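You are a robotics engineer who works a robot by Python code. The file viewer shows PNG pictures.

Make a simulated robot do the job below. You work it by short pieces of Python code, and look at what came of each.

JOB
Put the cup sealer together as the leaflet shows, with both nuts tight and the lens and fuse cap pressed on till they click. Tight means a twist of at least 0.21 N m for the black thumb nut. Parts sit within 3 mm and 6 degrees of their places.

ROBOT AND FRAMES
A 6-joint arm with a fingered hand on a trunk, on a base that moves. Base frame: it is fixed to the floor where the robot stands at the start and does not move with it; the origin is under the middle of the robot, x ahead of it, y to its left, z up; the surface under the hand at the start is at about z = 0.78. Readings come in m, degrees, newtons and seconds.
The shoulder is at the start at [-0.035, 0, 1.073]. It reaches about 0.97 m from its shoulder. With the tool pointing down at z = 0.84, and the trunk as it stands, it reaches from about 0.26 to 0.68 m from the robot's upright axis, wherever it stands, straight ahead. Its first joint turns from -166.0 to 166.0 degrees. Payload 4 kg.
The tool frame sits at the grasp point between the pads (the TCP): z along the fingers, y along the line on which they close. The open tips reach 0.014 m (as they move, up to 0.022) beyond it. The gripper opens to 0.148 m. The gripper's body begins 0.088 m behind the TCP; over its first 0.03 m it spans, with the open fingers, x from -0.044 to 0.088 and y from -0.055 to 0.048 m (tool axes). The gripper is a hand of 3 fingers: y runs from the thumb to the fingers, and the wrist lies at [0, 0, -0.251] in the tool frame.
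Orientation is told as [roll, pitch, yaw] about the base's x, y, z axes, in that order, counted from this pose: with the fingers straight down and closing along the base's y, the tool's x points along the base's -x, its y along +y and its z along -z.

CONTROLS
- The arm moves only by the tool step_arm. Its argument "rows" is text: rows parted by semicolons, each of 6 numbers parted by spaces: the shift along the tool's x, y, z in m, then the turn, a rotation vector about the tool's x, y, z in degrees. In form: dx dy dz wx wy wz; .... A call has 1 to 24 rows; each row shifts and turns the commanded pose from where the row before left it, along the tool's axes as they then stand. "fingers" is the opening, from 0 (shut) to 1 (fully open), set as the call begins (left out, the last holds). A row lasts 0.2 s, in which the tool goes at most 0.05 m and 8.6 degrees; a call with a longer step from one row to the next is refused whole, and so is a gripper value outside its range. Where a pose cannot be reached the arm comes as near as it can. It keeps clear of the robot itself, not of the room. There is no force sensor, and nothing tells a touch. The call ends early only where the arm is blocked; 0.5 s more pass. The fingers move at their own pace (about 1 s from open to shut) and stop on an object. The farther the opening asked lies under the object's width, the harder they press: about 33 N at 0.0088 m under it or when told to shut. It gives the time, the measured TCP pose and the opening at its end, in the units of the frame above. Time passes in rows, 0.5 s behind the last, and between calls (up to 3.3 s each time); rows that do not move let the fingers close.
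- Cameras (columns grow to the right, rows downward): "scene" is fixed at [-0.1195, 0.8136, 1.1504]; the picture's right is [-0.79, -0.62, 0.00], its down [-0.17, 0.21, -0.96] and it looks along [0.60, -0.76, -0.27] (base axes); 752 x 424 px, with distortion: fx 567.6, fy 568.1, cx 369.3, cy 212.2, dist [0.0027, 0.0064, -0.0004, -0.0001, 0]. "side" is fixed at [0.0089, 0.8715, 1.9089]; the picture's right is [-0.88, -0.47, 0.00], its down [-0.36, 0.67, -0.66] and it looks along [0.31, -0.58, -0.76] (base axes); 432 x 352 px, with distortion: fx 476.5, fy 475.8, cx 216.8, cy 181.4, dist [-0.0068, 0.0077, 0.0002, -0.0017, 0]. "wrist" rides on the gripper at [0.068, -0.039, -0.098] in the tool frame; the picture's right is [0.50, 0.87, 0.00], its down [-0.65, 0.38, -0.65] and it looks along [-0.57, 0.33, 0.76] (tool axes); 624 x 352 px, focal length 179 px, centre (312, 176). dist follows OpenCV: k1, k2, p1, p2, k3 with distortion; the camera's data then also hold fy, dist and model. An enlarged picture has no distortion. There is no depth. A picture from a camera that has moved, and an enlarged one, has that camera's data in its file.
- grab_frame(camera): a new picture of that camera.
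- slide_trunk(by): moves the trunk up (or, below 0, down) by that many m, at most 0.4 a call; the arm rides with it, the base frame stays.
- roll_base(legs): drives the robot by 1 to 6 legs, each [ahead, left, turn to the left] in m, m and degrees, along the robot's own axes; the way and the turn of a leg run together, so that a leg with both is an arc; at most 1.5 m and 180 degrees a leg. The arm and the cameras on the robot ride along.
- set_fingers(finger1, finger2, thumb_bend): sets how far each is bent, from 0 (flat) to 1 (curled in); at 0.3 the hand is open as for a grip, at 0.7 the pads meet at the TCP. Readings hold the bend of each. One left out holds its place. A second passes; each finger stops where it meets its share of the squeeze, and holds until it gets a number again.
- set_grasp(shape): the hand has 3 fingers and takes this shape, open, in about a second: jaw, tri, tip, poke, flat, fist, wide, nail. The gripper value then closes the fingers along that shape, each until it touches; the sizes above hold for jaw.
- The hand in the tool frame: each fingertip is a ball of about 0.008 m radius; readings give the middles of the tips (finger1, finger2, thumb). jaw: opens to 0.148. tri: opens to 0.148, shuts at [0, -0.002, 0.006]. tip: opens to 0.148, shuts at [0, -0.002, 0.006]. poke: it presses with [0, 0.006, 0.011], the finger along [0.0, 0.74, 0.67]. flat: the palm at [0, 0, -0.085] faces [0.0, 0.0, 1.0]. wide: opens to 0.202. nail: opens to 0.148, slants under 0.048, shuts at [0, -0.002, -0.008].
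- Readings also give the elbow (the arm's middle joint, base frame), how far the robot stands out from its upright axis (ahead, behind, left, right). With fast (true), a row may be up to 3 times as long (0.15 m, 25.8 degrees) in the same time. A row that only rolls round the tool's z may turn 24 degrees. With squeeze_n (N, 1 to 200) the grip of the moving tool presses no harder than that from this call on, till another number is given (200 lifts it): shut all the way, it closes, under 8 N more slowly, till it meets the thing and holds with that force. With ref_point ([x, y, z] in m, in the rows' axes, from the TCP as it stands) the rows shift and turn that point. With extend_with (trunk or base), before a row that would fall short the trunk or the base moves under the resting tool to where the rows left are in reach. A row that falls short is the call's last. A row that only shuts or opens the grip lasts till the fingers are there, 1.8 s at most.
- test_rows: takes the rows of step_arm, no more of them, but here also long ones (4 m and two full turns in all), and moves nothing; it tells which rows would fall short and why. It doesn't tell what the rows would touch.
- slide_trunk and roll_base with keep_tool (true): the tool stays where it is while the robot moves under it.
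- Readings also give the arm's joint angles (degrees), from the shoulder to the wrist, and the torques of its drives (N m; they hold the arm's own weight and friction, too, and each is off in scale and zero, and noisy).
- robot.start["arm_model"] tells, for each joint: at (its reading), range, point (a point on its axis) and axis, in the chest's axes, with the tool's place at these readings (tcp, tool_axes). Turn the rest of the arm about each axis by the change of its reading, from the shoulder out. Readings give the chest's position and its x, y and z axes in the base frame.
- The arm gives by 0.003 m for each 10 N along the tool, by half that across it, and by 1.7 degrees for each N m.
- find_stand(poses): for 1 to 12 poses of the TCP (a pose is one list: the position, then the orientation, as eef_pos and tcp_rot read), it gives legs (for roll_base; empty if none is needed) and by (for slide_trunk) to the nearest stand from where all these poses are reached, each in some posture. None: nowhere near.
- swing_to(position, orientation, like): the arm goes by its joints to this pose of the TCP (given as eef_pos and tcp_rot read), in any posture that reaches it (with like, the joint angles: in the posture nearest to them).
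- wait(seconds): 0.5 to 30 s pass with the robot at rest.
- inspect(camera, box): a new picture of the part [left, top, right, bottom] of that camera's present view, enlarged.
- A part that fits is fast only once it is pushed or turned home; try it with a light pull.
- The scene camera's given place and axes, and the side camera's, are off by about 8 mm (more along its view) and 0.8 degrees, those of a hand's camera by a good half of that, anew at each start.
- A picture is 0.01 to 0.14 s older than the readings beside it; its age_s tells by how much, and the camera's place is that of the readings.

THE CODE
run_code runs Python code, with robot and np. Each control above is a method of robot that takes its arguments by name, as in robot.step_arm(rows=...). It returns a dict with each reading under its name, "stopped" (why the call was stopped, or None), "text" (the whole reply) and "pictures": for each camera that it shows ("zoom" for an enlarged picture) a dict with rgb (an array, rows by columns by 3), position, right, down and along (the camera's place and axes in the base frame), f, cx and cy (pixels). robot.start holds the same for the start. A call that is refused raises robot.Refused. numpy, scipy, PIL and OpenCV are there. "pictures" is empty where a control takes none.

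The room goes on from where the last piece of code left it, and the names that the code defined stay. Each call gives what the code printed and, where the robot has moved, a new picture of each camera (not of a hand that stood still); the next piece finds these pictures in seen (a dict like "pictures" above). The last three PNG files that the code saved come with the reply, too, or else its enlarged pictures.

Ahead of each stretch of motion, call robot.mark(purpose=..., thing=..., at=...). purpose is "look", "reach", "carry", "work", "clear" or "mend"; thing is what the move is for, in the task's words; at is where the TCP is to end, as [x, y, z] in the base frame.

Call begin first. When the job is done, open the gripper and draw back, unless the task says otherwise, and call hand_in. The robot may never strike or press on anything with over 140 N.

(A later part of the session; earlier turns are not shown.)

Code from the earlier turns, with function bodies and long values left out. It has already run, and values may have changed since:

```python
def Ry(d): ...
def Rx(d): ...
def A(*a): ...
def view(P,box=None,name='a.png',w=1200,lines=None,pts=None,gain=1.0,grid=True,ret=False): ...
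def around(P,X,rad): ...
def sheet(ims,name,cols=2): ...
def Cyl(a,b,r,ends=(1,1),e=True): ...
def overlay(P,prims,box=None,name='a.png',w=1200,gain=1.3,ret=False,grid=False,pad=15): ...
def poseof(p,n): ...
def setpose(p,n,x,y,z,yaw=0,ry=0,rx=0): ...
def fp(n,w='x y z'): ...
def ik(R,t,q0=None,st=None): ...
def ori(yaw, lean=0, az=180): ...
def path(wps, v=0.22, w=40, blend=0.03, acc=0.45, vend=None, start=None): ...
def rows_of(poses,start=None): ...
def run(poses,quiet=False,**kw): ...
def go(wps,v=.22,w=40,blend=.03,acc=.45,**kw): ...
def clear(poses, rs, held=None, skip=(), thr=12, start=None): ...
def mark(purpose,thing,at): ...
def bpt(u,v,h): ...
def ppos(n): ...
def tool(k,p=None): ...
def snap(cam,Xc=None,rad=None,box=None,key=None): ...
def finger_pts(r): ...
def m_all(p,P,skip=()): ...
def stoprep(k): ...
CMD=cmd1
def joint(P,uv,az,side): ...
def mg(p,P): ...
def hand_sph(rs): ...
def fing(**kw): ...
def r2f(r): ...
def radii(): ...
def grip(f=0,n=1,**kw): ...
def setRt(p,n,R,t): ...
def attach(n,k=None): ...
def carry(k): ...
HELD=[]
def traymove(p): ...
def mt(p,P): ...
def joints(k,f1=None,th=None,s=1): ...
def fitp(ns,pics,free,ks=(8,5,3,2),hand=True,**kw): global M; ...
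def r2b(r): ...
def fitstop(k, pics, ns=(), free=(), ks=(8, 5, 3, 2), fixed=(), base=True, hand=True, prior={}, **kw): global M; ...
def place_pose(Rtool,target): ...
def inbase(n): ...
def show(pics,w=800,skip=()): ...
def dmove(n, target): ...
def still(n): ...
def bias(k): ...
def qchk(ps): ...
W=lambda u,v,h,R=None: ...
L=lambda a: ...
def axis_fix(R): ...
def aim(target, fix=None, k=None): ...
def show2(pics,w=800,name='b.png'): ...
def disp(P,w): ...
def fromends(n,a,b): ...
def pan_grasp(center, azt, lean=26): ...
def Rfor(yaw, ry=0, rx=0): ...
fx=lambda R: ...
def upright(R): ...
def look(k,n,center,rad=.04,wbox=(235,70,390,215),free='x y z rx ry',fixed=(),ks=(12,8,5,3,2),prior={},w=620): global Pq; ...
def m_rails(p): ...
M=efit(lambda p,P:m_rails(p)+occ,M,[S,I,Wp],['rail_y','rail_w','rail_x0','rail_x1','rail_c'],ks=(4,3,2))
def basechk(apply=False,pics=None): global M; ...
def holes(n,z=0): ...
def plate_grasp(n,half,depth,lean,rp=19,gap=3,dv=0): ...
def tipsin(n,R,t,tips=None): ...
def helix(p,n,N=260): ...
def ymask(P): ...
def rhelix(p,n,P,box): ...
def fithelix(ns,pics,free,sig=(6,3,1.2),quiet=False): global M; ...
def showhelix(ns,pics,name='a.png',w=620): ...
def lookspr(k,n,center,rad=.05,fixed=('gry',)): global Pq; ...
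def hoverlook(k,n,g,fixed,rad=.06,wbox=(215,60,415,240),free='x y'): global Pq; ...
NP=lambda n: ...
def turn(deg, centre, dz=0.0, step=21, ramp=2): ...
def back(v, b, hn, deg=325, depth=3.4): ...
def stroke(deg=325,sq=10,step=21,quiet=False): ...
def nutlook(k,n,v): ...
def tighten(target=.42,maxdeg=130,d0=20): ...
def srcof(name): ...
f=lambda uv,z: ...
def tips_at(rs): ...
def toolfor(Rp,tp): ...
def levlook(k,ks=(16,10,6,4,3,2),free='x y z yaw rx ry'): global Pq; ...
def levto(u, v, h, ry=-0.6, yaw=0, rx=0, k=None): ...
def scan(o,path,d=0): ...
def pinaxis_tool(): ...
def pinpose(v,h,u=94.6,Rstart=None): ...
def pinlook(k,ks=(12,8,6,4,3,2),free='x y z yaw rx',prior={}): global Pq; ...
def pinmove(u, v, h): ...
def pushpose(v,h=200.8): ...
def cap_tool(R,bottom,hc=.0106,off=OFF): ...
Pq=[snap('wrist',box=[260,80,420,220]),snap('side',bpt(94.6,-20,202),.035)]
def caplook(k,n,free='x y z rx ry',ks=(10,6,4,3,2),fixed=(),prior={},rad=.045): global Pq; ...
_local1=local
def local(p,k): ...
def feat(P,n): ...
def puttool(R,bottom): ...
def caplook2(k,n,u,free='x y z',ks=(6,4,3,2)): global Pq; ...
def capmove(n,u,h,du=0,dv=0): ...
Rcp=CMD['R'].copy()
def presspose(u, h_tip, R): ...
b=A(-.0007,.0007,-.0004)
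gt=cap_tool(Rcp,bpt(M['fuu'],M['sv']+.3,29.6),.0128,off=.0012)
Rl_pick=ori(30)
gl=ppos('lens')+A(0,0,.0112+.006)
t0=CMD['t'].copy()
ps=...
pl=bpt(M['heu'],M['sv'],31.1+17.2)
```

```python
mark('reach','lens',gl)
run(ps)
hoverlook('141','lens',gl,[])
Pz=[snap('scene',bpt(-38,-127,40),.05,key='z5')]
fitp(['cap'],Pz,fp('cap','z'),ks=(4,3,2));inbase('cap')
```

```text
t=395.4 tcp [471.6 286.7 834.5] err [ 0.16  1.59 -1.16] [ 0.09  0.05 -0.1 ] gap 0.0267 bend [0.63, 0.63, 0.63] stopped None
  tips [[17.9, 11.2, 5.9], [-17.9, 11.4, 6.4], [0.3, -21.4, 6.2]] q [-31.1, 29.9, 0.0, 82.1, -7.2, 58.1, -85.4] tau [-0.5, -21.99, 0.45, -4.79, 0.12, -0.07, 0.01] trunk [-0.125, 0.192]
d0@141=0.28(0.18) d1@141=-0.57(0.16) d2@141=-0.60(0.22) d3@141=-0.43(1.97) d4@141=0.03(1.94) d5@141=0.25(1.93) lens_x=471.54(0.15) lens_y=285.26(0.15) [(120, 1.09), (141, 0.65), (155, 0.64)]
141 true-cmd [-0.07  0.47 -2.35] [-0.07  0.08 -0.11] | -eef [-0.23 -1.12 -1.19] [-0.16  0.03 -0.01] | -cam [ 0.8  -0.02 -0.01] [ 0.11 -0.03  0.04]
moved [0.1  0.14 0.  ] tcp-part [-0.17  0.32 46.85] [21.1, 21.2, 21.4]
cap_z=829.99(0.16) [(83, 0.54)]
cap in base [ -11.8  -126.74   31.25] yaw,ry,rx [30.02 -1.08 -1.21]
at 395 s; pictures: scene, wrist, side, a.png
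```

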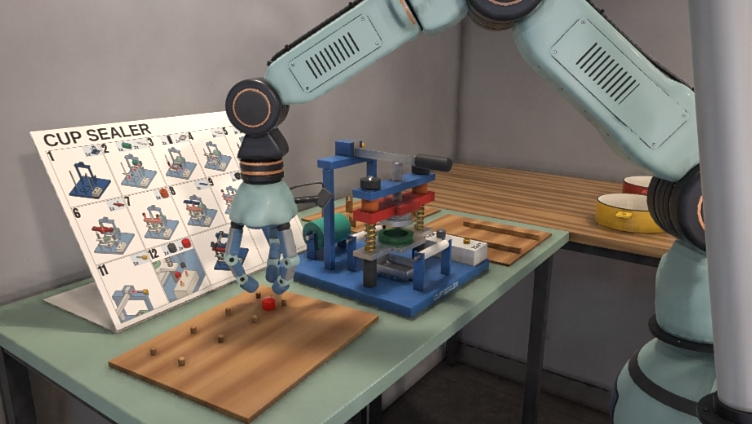

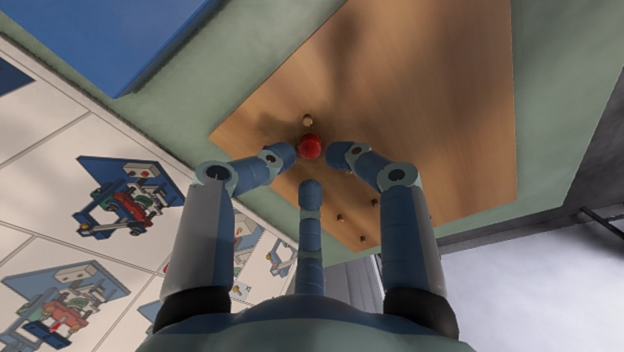

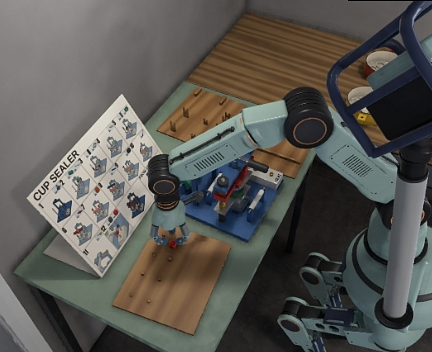

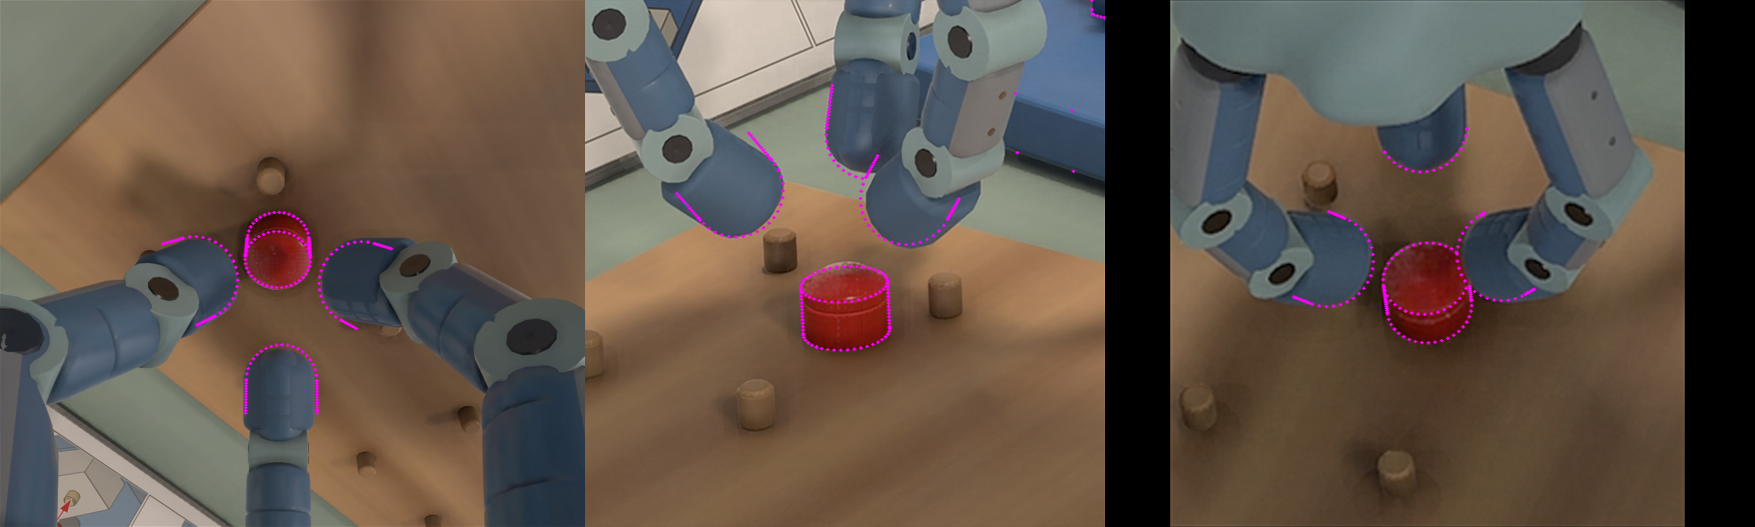

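```python
b=bias('141');b[2]=-.0017
gl=ppos('lens')+A(0,0,.0110+.006)
go([(gl-b,Rl_pick)],v=.06)
grip(0,squeeze_n=12)
caplook('142','lens','x y z',ks=(6,4,2.5,2))
mark('carry','lens',pl)
go([(CMD['t']+A(0,0,.025),CMD['R'])],v=.05)
caplook('143','lens','x y z rx ry',ks=(6,4,2.5,2));print(ppos('lens'),M['lens_rx'],M['lens_ry'])
```

```text
t=396.4 tcp [472.3 285.  802.9] err [ 0.68  0.21 -2.26] [ 0.09  0.05 -0.1 ] gap 0.0267 bend [0.63, 0.63, 0.63] stopped None
  tips [[17.9, 11.2, 5.9], [-17.9, 11.4, 6.4], [0.3, -21.4, 6.2]] q [-30.7, 32.2, 0.0, 83.4, -7.4, 54.4, -85.3] tau [0.25, -22.02, 0.21, -4.59, 0.11, 0.08, -0.07] trunk [-0.125, 0.192]
t=397.3 tcp [472.4 285.  803.2] err [ 0.78  0.21 -1.96] [ 0.09  0.05 -0.1 ] gap 0.0166 bend [0.66, 0.66, 0.66] stopped None
  tips [[13.5, 7.6, 4.8], [-13.8, 8.3, 5.8], [0.0, -15.8, 6.3]] q [-30.7, 32.2, 0.0, 83.4, -7.4, 54.5, -85.3] tau [-0.3, -22.08, 0.18, -5.35, 0.01, -0.02, -0.02] trunk [-0.125, 0.192]
d0@142=-0.39(0.26) d1@142=0.37(0.23) d2@142=-1.05(0.27) d3@142=-0.06(1.99) d4@142=0.10(1.99) d5@142=-0.19(1.95) lens_x=471.46(0.28) lens_y=284.88(0.26) lens_z=786.76(0.25) [(112, 1.72), (83, 0.88), (100, 0.65)]
142 true-cmd [-0.16  0.45 -2.73] [-0.03  0.08 -0.22] | -eef [-0.94  0.24 -0.77] [-0.12  0.03 -0.12] | -cam [ 0.17  0.5  -1.33] [ 0.11 -0.02  0.1 ]
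  tip in lens [-15.5   0.2  10.9]
  tip in lens [ 7.8 14.4  9.9]
  tip in lens [  7.8 -13.4   9.4]
t=398.3 tcp [471.4 285.4 828.3] err [-0.22  0.61 -1.86] [ 0.14 -0.04 -0.1 ] gap 0.0179 bend [0.67, 0.66, 0.65] stopped None
  tips [[13.5, 7.6, 4.8], [-13.5, 8.2, 5.1], [0.3, -15.4, 5.3]] q [-31.1, 30.3, 0.0, 82.3, -7.2, 57.4, -85.4] tau [0.29, -22.46, 0.4, -4.81, 0.12, 0.13, -0.1] trunk [-0.125, 0.192]
d0@143=-0.02(0.27) d1@143=1.07(0.25) d2@143=-1.17(0.26) d3@143=0.02(1.99) d4@143=-0.22(1.98) d5@143=-0.04(1.92) lens_x=471.76(1.00) lens_y=286.32(0.74) lens_z=785.07(0.92) lens_rx=0.79(4.28) lens_ry=-2.31(4.37) [(89, 2.01), (71, 0.72), (104, 0.61)]
143 true-cmd [-0.23  1.58 -2.64] [ 0.07 -0.02 -0.12] | -eef [-0.01  0.97 -0.79] [-0.07  0.02 -0.02] | -cam [-0.03  1.18 -1.56] [ 0.07 -0.04  0.02]
  tip in lens [-14.3   0.4  38.2]
  tip in lens [ 8.8 14.4 36.8]
  tip in lens [  8.5 -12.9  37. ]
[0.4718 0.2863 0.7851] 0.7880773406709758 -2.3143266222332612
at 398 s; pictures: scene, wrist, side, a.png
```

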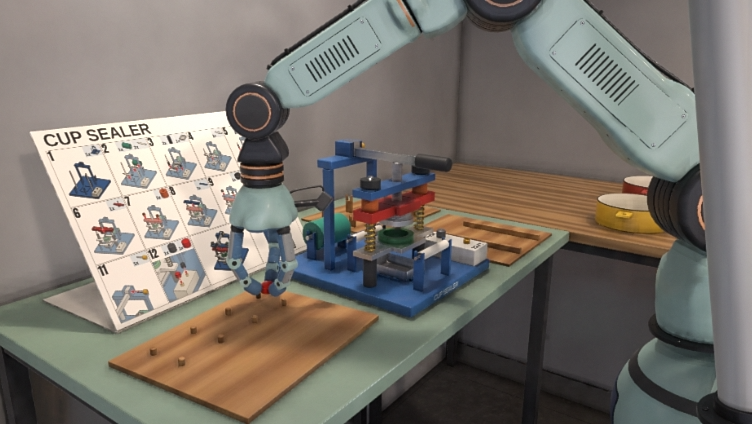

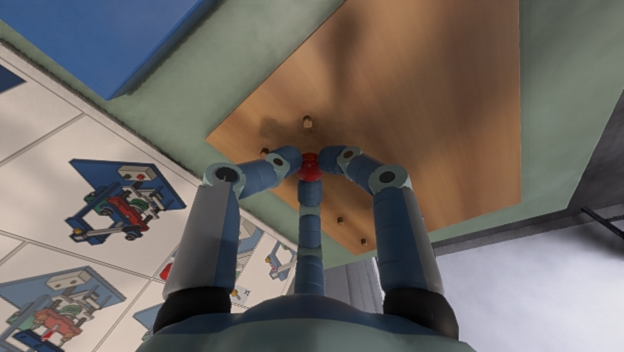

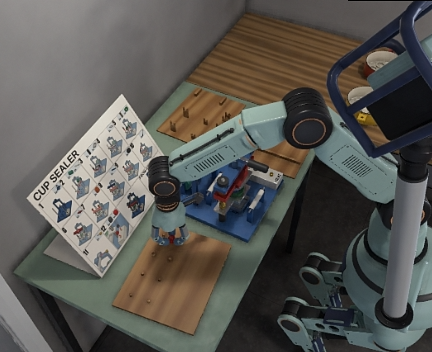

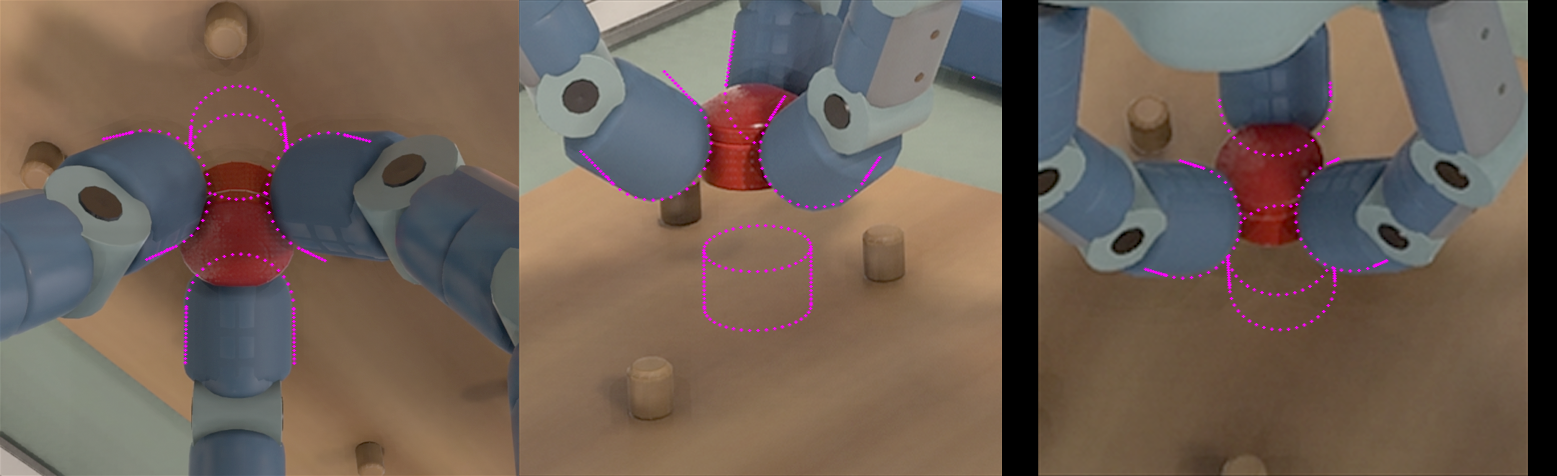

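```python
setpose(M,'lens',471.4,285.9,812.0)
fitstop('143',Pq,['lens'],fp('lens','x y z'),ks=(6,4,2.5,2))
fitp(['lens'],Pq,fp('lens','x y z rx ry'),ks=(2.5,2));attach('lens','143');print(HELD[2]*1e3);tipsin('lens',*tool('143'))
sheet([overlay(P,m_all(M,P),[int(x) for x in around(P,ppos('lens')+A(0,0,.007),.022)],w=520,ret=True,gain=1.8) for P in Pq],'a.png',3)
```

```text
d0@143=0.02(0.24) d1@143=0.97(0.22) d2@143=-1.26(0.23) d3@143=0.04(1.99) d4@143=-0.28(1.98) d5@143=-0.02(1.93) lens_x=471.38(0.26) lens_y=286.03(0.26) lens_z=812.94(0.21) [(103, 1.55), (91, 0.67), (106, 0.44)]
143 true-cmd [-0.19  1.48 -2.74] [ 0.07 -0.02 -0.12] | -eef [ 0.02  0.87 -0.88] [-0.07  0.02 -0.02] | -cam [ 0.01  1.07 -1.65] [ 0.07 -0.05  0.02]
lens_x=471.22(0.26) lens_y=285.86(0.27) lens_z=812.97(0.15) lens_rx=-0.98(1.27) lens_ry=0.95(1.34) [(33, 0.52), (27, 0.24), (36, 0.24)]
[ 0.389  -0.2619 14.4557]
  tip in lens [-15.4   0.1   9.4]
  tip in lens [ 7.7 14.1  9.7]
  tip in lens [  7.5 -13.2   9. ]
at 398 s; pictures: a.png
```

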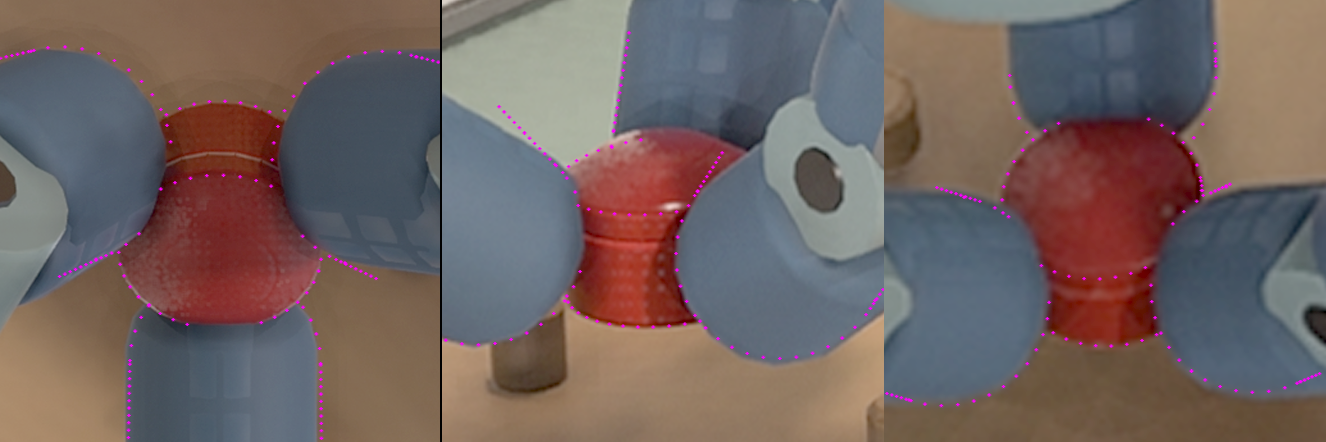

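```python
Rl_put=ori(38)
hv=puttool(Rl_put,bpt(M['heu'],M['sv'],43));bb=A(-.0008,.0003,-.0005)
ps=path([(A(.45,.275,1.03),CMD['R']),(A(.385,.08,1.065),ori(33)),(A(.328,-.08,1.035),Rl_put),(hv-bb+A(0,-.012,.04),Rl_put),(hv-bb,Rl_put,.06)],v=.22,acc=.4,blend=[.07,.06,.06,.015])
clear([(t+bb,R) for t,R in ps],16,held=HELD,thr=22);qchk(ps)
r=robot.test_rows(rows=rows_of(ps[:24]));print(r['text'][:300])
```

```text
rows 22 near: ['base88/HELD 7.1 @22.0', 'base88/pad270 7.5 @22.0', 'base87/pad30 10.3 @22.0', 'blu/palm-95 10.5 @22.0', 'base87/HELD 13.2 @22.0', 'red/knuckle150 13.8 @20.5']
q min [ -33.  -12.    0.   74.   -7.   43. -142.    0.] max [ 13.  29.   0. 127.   3.  81. -86.   0.] max step [7. 5. 0. 6. 2. 7. 9. 0.]
every row is in reach
fingertips at the last pose, as now bent (base frame): [[0.311, -0.051, 0.852], [0.331, -0.035, 0.852], [0.335, -0.061, 0.852]]
at 398 s; pictures: scene, wrist, side
```

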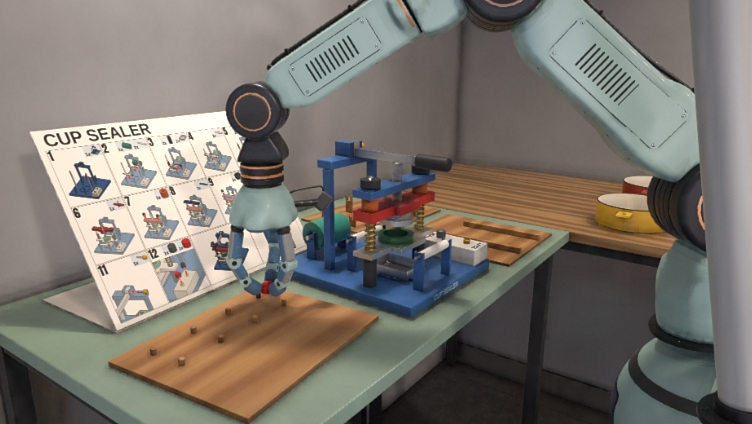

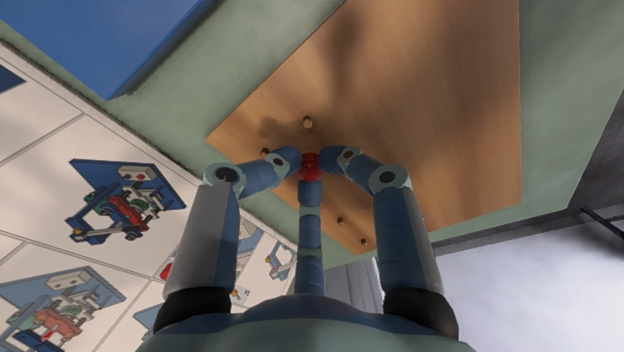

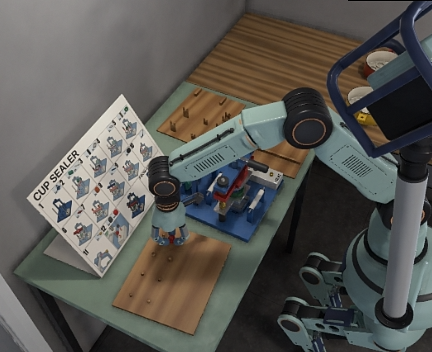

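```python
run(ps)
FX=['blu','red','nutB','gry','slB','r2','r1','cap','lev']
caplook2('144','lens',M['heu'],ks=(6,4,2.5,2))
```

```text
t=403.1 tcp [326.6 -48.5 856.3] err [ 0.13  2.15 -0.39] [ 0.02  0.14 -0.  ] gap 0.0178 bend [0.67, 0.67, 0.65] stopped None
  tips [[12.2, 7.6, 5.2], [-13.1, 7.0, 4.6], [0.3, -15.4, 5.3]] q [8.5, -1.4, 0.0, 127.2, 2.7, 42.6, -138.3] tau [2.42, -12.44, 0.31, -4.46, 0.17, -0.04, -0.07] trunk [-0.125, 0.192]
d0@144=0.25(0.08) d1@144=0.26(0.11) d2@144=0.07(0.13) d3@144=0.07(1.31) d4@144=-0.94(1.19) d5@144=1.37(0.84) [(702, 0.96), (66, 0.74), (84, 0.54)]
144 true-cmd [-0.04  1.74 -1.09] [0.05 0.15 0.08] | -eef [-0.17 -0.42 -0.7 ] [0.03 0.01 0.08] | -cam [0.68 0.93 0.85] [-0.02 -0.11  0.08]
lens_x=326.42(0.21) lens_y=-49.09(0.20) lens_z=841.55(0.22) [(26, 0.47), (17, 1.17), (24, 0.67)]
in hand [ 0.09 -0.17 14.05]
lens in base [ -62.92 -125.44   42.81] yaw,ry,rx [ 7.99  1.11 -0.98]
stud -63.83 -127.14
  tip in lens [-14.5   0.5   8.6]
  tip in lens [ 7.7 12.6  9.8]
  tip in lens [  7.3 -13.5   8.6]
at 403 s; pictures: scene, wrist, side, a.png
```

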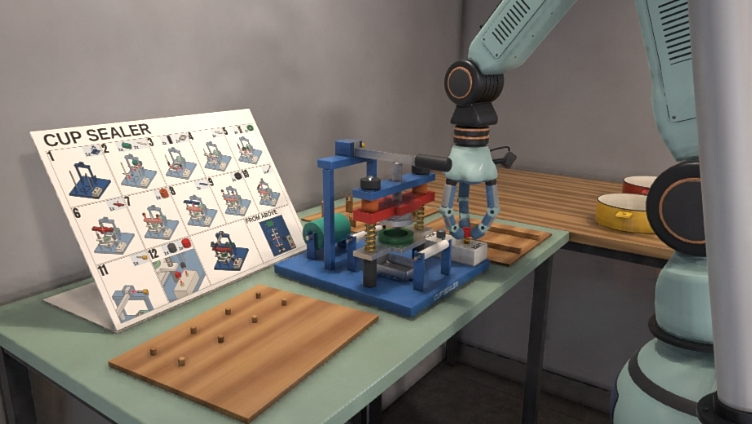

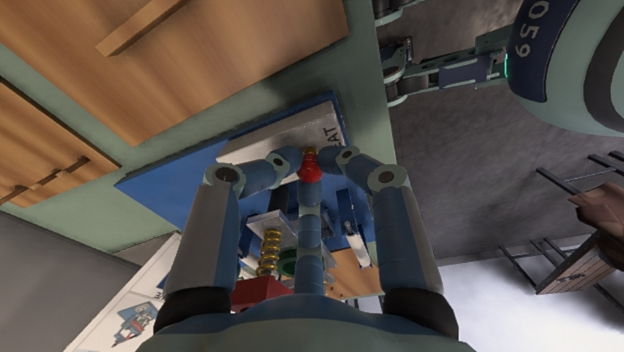

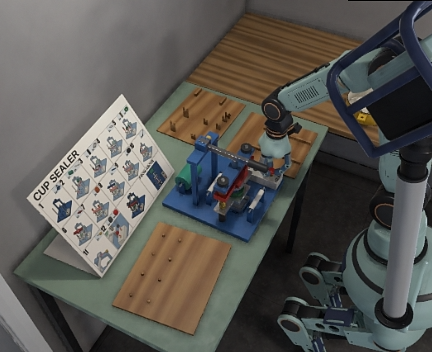

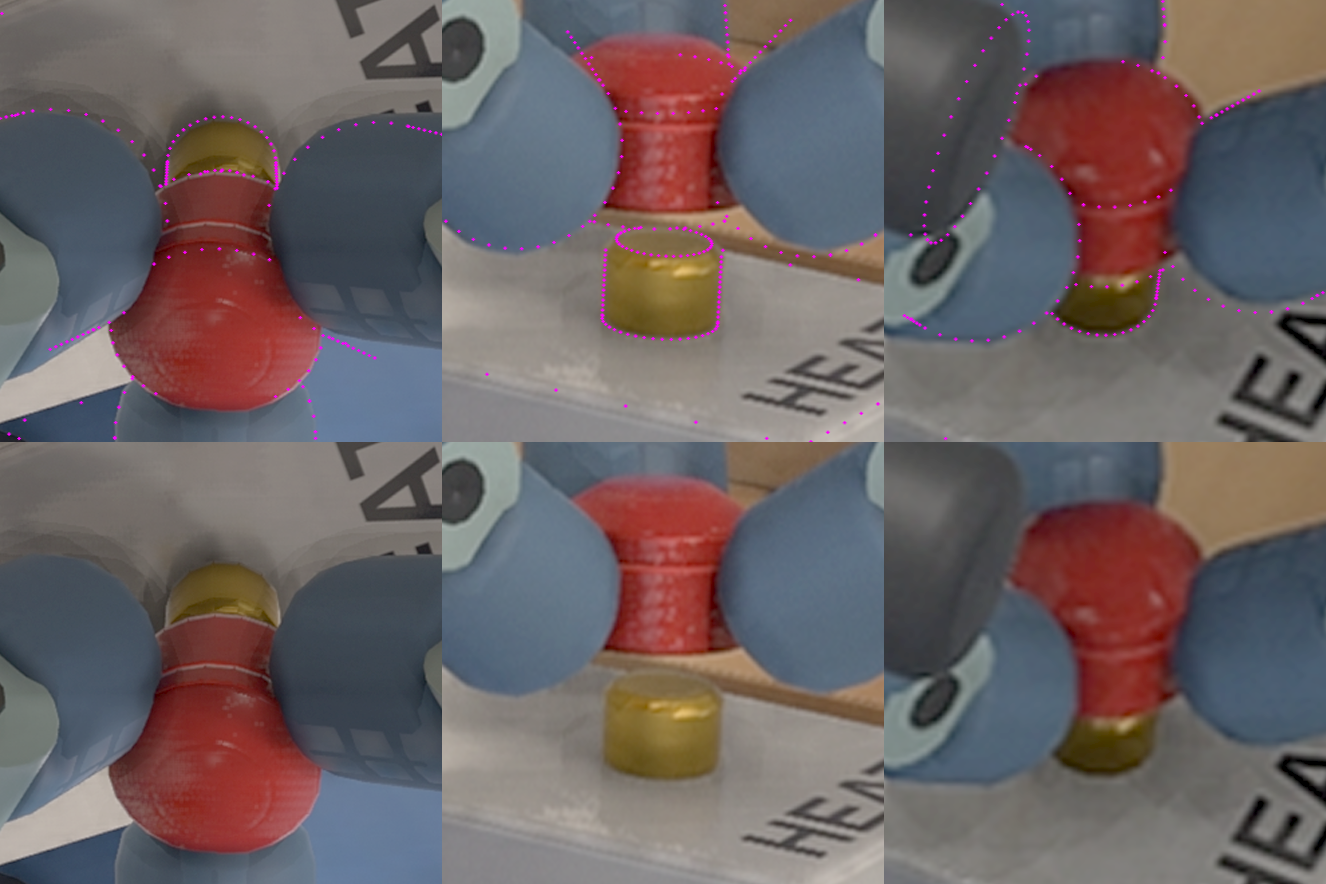

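```python
M['lens_z']+=1.5;M['lens_y']-=.8
fitp(['lens'],Pq,fp('lens','x y z'),ks=(5,3,2))
fitp(['lens'],Pq,fp('lens','x y z rx ry'),ks=(2.5,2));attach('lens','144');print(HELD[2]*1e3);inbase('lens');tipsin('lens',*tool('144'))
sheet([overlay(P,m_all(M,P),[int(x) for x in around(P,bpt(M['heu'],M['sv'],43),.02)],w=560,ret=True,gain=1.8) for P in Pq],'a.png',3)
```

```text
lens_x=325.97(0.23) lens_y=-49.83(0.19) lens_z=842.91(0.18) [(27, 0.63), (23, 0.35), (22, 1.22)]
lens_x=326.04(0.32) lens_y=-49.60(0.30) lens_z=842.79(0.20) lens_rx=0.37(1.40) lens_ry=0.89(1.73) [(28, 0.35), (23, 0.38), (25, 1.22)]
[ 0.7088 -0.3255 12.8106]
lens in base [ -63.31 -125.94   44.05] yaw,ry,rx [7.99 0.89 0.37]
  tip in lens [-14.    1.2   7.4]
  tip in lens [ 8.2 13.3  8.2]
  tip in lens [  7.8 -12.8   7.7]
at 403 s; pictures: a.png
```

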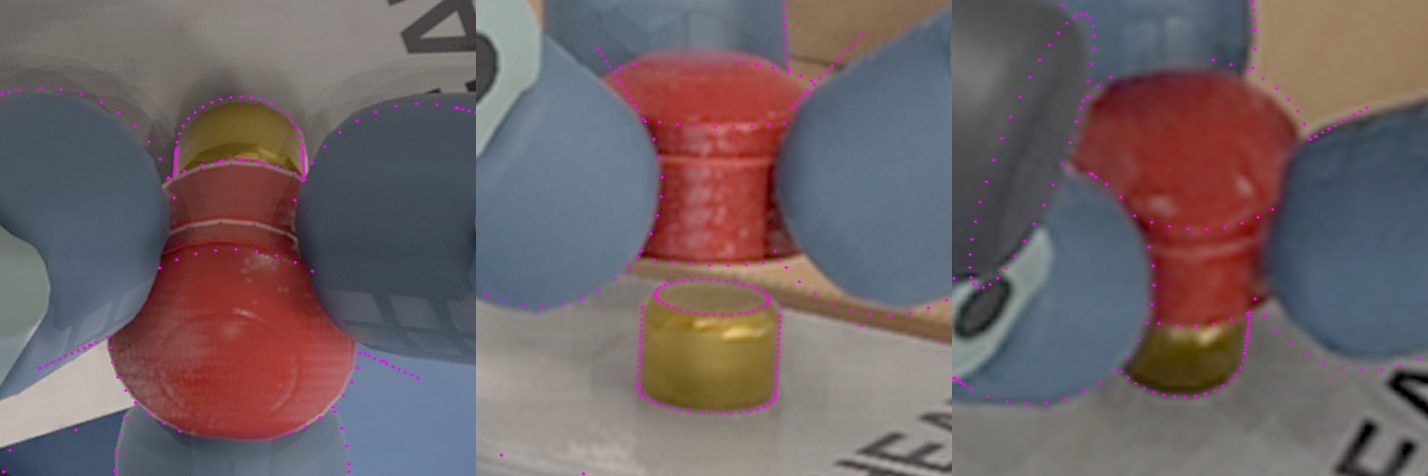

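```python
def local(p,k):
    if k in('lens','cap'): return [Cyl([0,0,0],[0,0,p[k+'_h']],p[k+'_r'],(1,1))]
    return _local1(p,k)
Pw,Psc,Psi=Pq
sheet([view(P,[int(x) for x in around(P,bpt(M['heu'],M['sv'],49),.016)],w=600,ret=True,gain=1.8) for P in Pq],'a.png',3)
for P in Pq: print(feat(P,'lens'))
```

```text
[[291.1, 227.2], [289.0, 284.0], [284.5, 407.1]]
[[133.5, 151.8], [135.1, 112.3], [135.8, 93.2]]
[[84.9, 104.7], [86.7, 88.4], [89.8, 59.8]]
at 403 s; pictures: a.png
```

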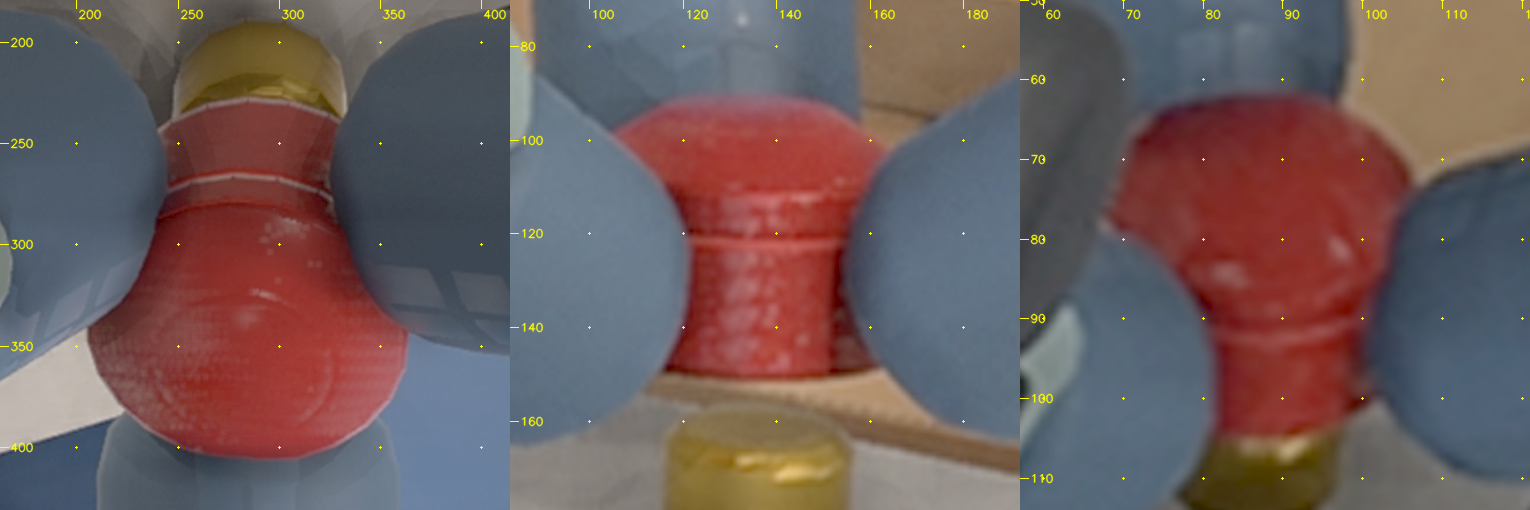

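```python
obs=[(Pw,[227.5,279.5,406.]),(Psc,[151.,111.5,None]),(Psi,[105.,88.5,61.7])]
M['lens_rx']=3.;M['lens_ry']=-.5
fitp(['lens'],Pq,fp('lens','x y z'),ks=(4,3,2))
fitp(['lens'],Pq,fp('lens','x y z rx ry'),ks=(2.5,2));attach('lens','144');print(HELD[2]*1e3);inbase('lens')
for P,o in obs: print([f[1] for f in feat(P,'lens')],o)
sheet([overlay(P,m_all(M,P),[int(x) for x in around(P,bpt(M['heu'],M['sv'],45),.018)],w=560,ret=True,gain=1.8) for P in Pq],'a.png',3)
```

```text
lens_x=326.22(0.20) lens_y=-49.20(0.17) lens_z=842.57(0.18) [(32, 0.38), (20, 0.75), (28, 1.08)]
lens_x=326.09(0.34) lens_y=-48.87(0.32) lens_z=842.34(0.23) lens_rx=4.40(1.30) lens_ry=1.05(2.07) [(31, 0.42), (18, 0.71), (27, 0.94)]
[ 0.215   0.2073 13.2568]
lens in base [ -63.25 -125.22   43.61] yaw,ry,rx [7.99 1.05 4.4 ]
[227.8, 279.0, 407.1] [227.5, 279.5, 406.0]
[151.6, 111.4, 96.8] [151.0, 111.5, None]
[105.2, 87.8, 61.2] [105.0, 88.5, 61.7]
at 403 s; pictures: a.png
```

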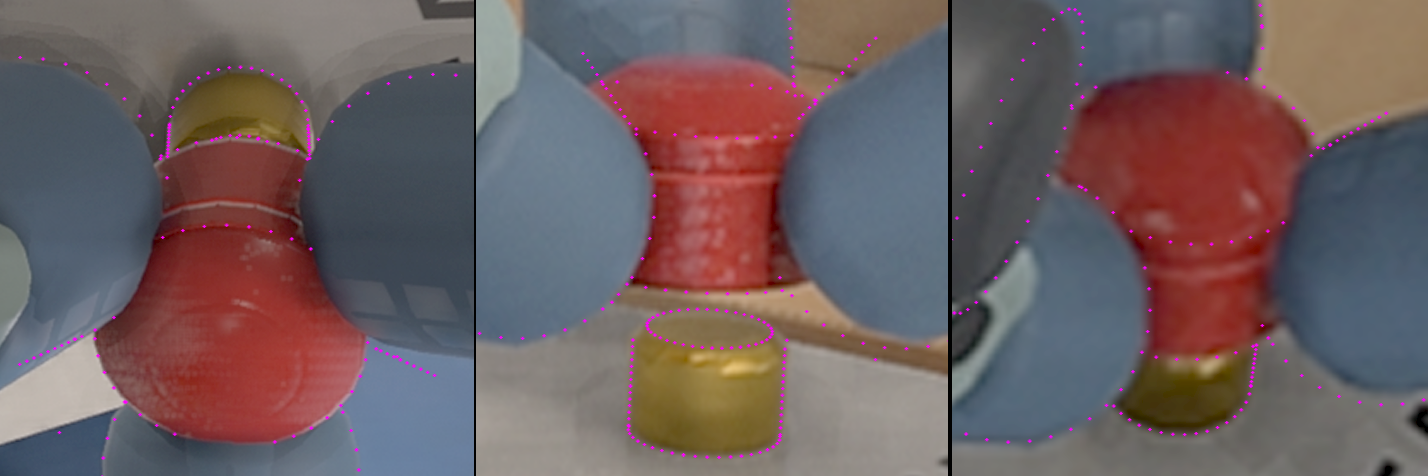

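```python
Rk,tk=tool('144');Rn,tn=poseof(M,'lens');dR=Rx(-3.2)@Ry(-.4)
t_new=bpt(M['heu'],M['sv']+.3,38.8)+dR@(tk-tn)
go([(CMD['t']+(t_new-tk)+A(0,0,.002),dR@CMD['R']),(CMD['t']+(t_new-tk),dR@CMD['R'])],v=.02,w=8,blend=.001)
caplook2('145','lens',M['heu'],ks=(6,4,2.5,2));fitp(['lens'],Pq,fp('lens','x y z rx ry'),ks=(2.5,2));inbase('lens');attach('lens','145')
```

```text
t=403.9 tcp [325.5 -49.3 852. ] err [-0.3   2.24  0.13] [ 0.23 -0.02 -0.08] gap 0.0177 bend [0.67, 0.67, 0.65] stopped None
  tips [[12.2, 7.6, 5.2], [-13.1, 7.0, 4.6], [0.3, -15.4, 5.3]] q [6.5, -1.4, 0.0, 128.4, -2.4, 40.7, -132.5] tau [2.36, -12.19, 0.18, -4.07, 0.15, -0.07, -0.09] trunk [-0.125, 0.192]
d0@145=0.22(0.09) d1@145=-0.35(0.12) d2@145=-1.23(0.14) d3@145=-0.83(1.32) d4@145=-0.49(1.23) d5@145=1.51(0.96) [(601, 0.98), (56, 0.79), (67, 0.46)]
145 true-cmd [-0.82  1.53 -1.06] [0.23 0.04 0.  ] | -eef [-0.52 -0.7  -1.19] [0.   0.05 0.08] | -cam [ 0.96  0.   -1.27] [-0.1  -0.11  0.1 ]
lens_x=324.95(0.19) lens_y=-50.60(0.16) lens_z=837.56(0.17) [(31, 0.54), (20, 0.57), (30, 0.33)]
in hand [ 0.04  0.14 13.27]
lens in base [ -64.4  -126.94   38.82] yaw,ry,rx [7.88 0.97 1.34]
stud -63.83 -127.14
  tip in lens [-14.4   1.    7.8]
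  tip in lens [ 7.8 13.1  7.8]
  tip in lens [  7.4 -13.    9.1]
lens_x=324.89(0.35) lens_y=-50.57(0.29) lens_z=837.53(0.21) lens_rx=1.46(1.23) lens_ry=1.29(1.77) [(31, 0.43), (21, 0.69), (30, 0.35)]
lens in base [ -64.46 -126.91   38.79] yaw,ry,rx [7.88 1.29 1.46]
at 404 s; pictures: scene, wrist, side, a.png
```

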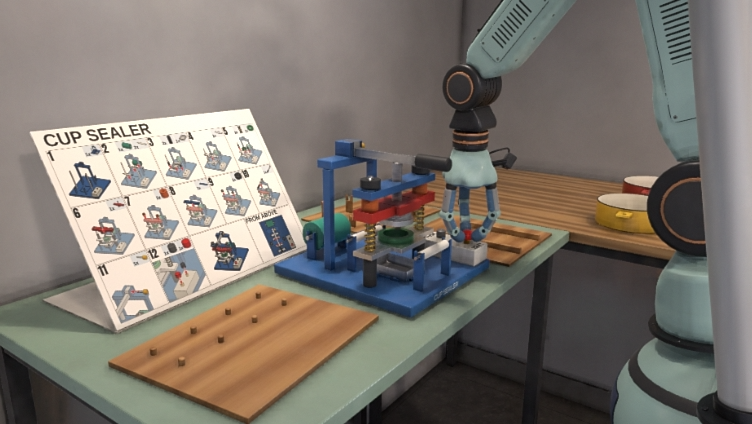

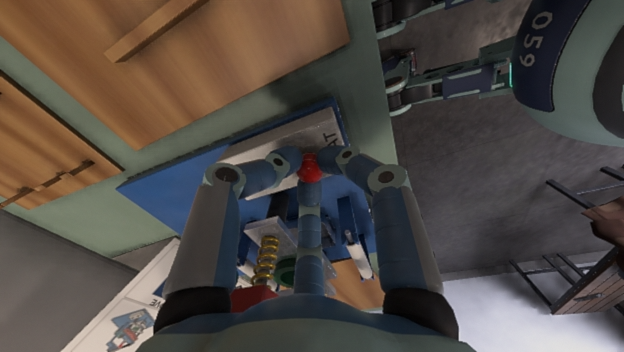

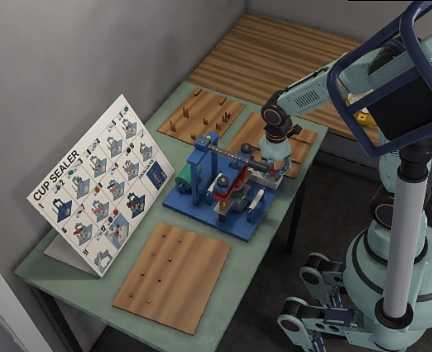

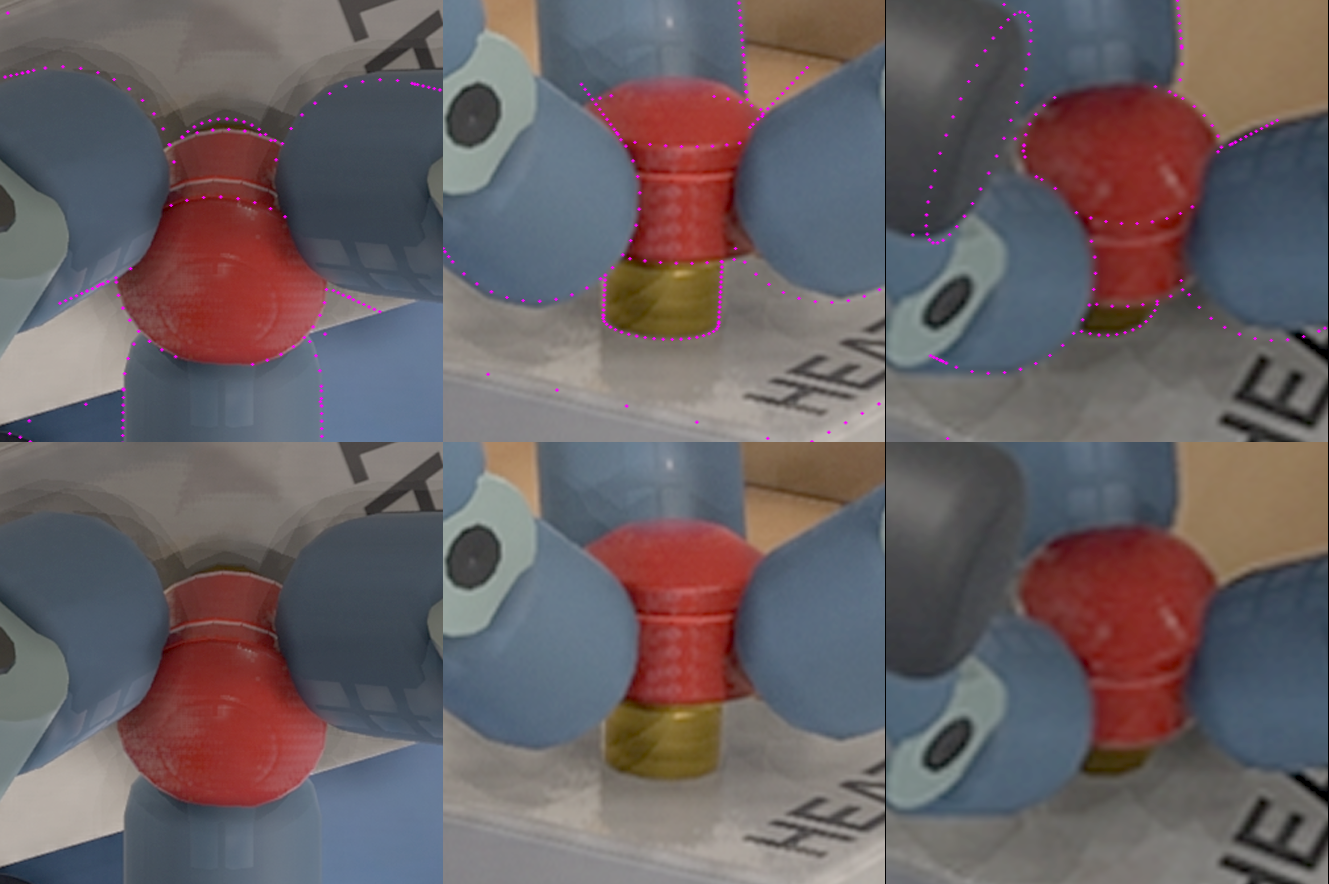

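```python
mark('work','lens',capmove('lens',M['heu'],31.1))
go([(capmove('lens',M['heu'],38.0,dv=.2),CMD['R']),(capmove('lens',M['heu'],32.0,dv=.2),CMD['R'])],v=.01,blend=.0004)
caplook2('146','lens',M['heu'],ks=(8,6,4,2.5,2));fitp(['lens'],Pq,fp('lens','x y z rx ry'),ks=(2.5,2));inbase('lens')
```

```text
t=405.0 tcp [325.8 -49.2 845.2] err [-0.64  2.37  0.12] [ 0.4   0.24 -0.08] gap 0.0171 bend [0.67, 0.67, 0.65] stopped None
  tips [[12.2, 7.6, 5.2], [-14.1, 6.1, 5.3], [0.3, -15.4, 5.3]] q [6.4, -0.5, 0.0, 128.5, -2.5, 39.7, -132.3] tau [1.26, -12.48, 0.15, -4.92, 0.29, -0.56, -0.05] trunk [-0.125, 0.192]
d0@146=0.19(0.08) d1@146=-0.06(0.10) d2@146=-0.70(0.14) d3@146=-0.99(1.27) d4@146=-0.92(1.28) d5@146=1.72(0.97) [(506, 1.12), (60, 0.62), (68, 0.71)]
146 true-cmd [-0.37  1.5  -0.72] [0.24 0.15 0.02] | -eef [ 0.27 -0.87 -0.84] [-0.16 -0.09  0.11] | -cam [ 0.11  0.76 -0.56] [ 0.05 -0.01  0.09]
lens_x=326.21(0.17) lens_y=-50.38(0.16) lens_z=831.21(0.17) [(33, 0.59), (26, 0.8), (34, 0.41)]
in hand [-0.3   0.24 13.15]
lens in base [ -63.13 -126.72   32.47] yaw,ry,rx [7.9  1.4  1.49]
stud -63.83 -127.14
  tip in lens [-14.7   0.8   7.6]
  tip in lens [ 8.9 12.5  7.1]
  tip in lens [  7.1 -13.2   9.1]
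lens_x=325.83(0.30) lens_y=-50.33(0.26) lens_z=831.14(0.17) lens_rx=2.10(1.12) lens_ry=3.29(1.57) [(35, 0.55), (25, 0.57), (33, 0.53)]
lens in base [ -63.52 -126.67   32.4 ] yaw,ry,rx [7.9  3.29 2.1 ]
at 405 s; pictures: scene, wrist, side, a.png
```

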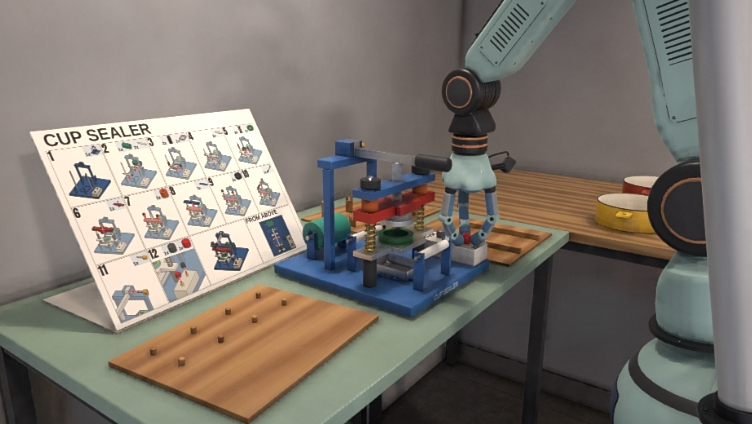

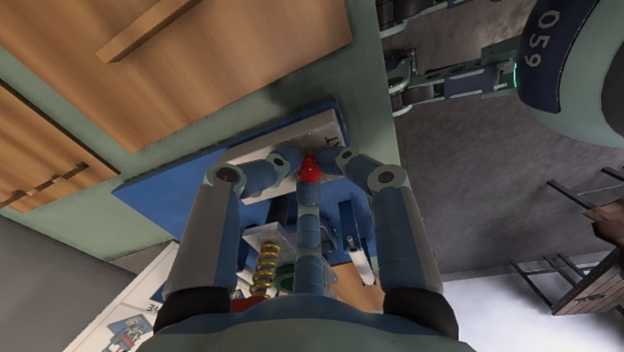

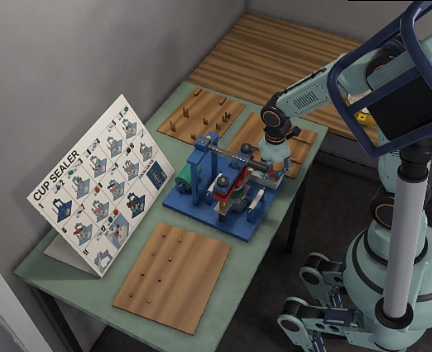

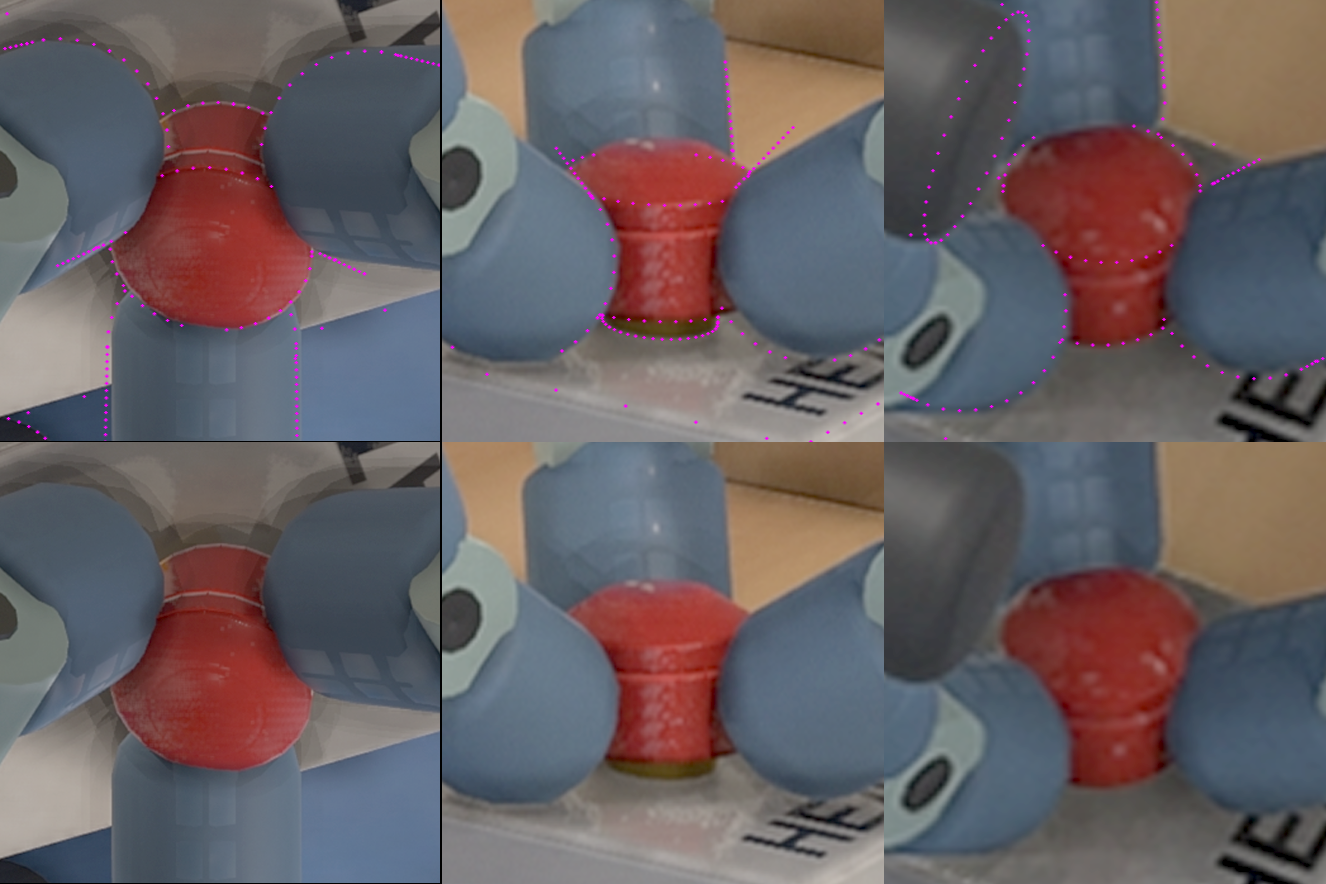

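```python
HELD.clear();Rlp=ori(38);b=A(-.0003,.0014,-.0009)
grip(r2f(21.5),squeeze_n=12)
up=presspose(M['heu'],58.5,Rlp)-b+A(0,.0003,0)
clear([(CMD['t']+A(0,0,.008)+b,CMD['R']),(up+b,Rlp)],21.5,thr=8,start=(CMD['t']+b,CMD['R']))
go([(CMD['t']+A(0,0,.008),CMD['R']),(up,Rlp)],v=.04,w=15,blend=.003)
caplook2('147','lens',M['heu'],free='x y z rx ry',ks=(8,6,4,2.5,2))
```

```text
t=406.3 tcp [327.  -48.9 845.4] err [0.56 2.67 0.32] [ 0.31  0.04 -0.08] gap 0.0263 bend [0.65, 0.64, 0.63] stopped None
  tips [[16.3, 8.9, 4.4], [-18.4, 7.8, 5.3], [0.0, -20.5, 5.2]] q [6.3, -0.5, 0.0, 128.4, -2.4, 39.6, -132.3] tau [2.13, -12.04, 0.3, -3.84, 0.06, -0.03, -0.04] trunk [-0.125, 0.192]
rows 2 near: ['base87/pad150 1.3 @0.5', 'lens/pad270 3.1 @0.5', 'blu/palm-95 7.5 @1.0', 'base88/pad30 7.6 @0.5']
t=407.6 tcp [325.3 -48.9 863.6] err [-0.52  3.   -0.54] [ 0.02  0.14 -0.  ] gap 0.0261 bend [0.63, 0.63, 0.63] stopped None
  tips [[17.4, 11.0, 5.8], [-17.5, 9.5, 6.3], [-0.3, -21.8, 5.9]] q [8.5, -2.2, 0.0, 126.8, 2.4, 43.8, -138.1] tau [2.22, -12.43, 0.36, -3.75, 0.17, 0.08, -0.06] trunk [-0.125, 0.192]
d0@147=0.37(0.09) d1@147=0.09(0.13) d2@147=-1.18(0.14) d3@147=-1.05(1.36) d4@147=-1.10(1.18) d5@147=-0.19(0.95) [(692, 0.86), (48, 1.01), (83, 0.74)]
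147 true-cmd [-0.04  2.57 -1.55] [-0.12  0.1  -0.06] | -eef [ 0.48 -0.42 -1.01] [-0.13 -0.04 -0.06] | -cam [ 0.27  0.61 -1.35] [ 0.01 -0.08  0.04]
lens_x=325.66(0.14) lens_y=-50.49(0.17) lens_z=829.85(0.13) lens_rx=-0.02(0.87) lens_ry=-0.58(0.87) [(89, 0.65), (87, 0.53), (59, 0.51)]
lens in base [ -63.69 -126.83   31.11] yaw,ry,rx [ 7.9  -0.58 -0.02]
stud -63.83 -127.14
  tip in lens [-20.    2.   27.2]
  tip in lens [11.  18.1 26.3]
  tip in lens [ 11.6 -17.6  26.7]
at 408 s; pictures: scene, wrist, side, a.png
```

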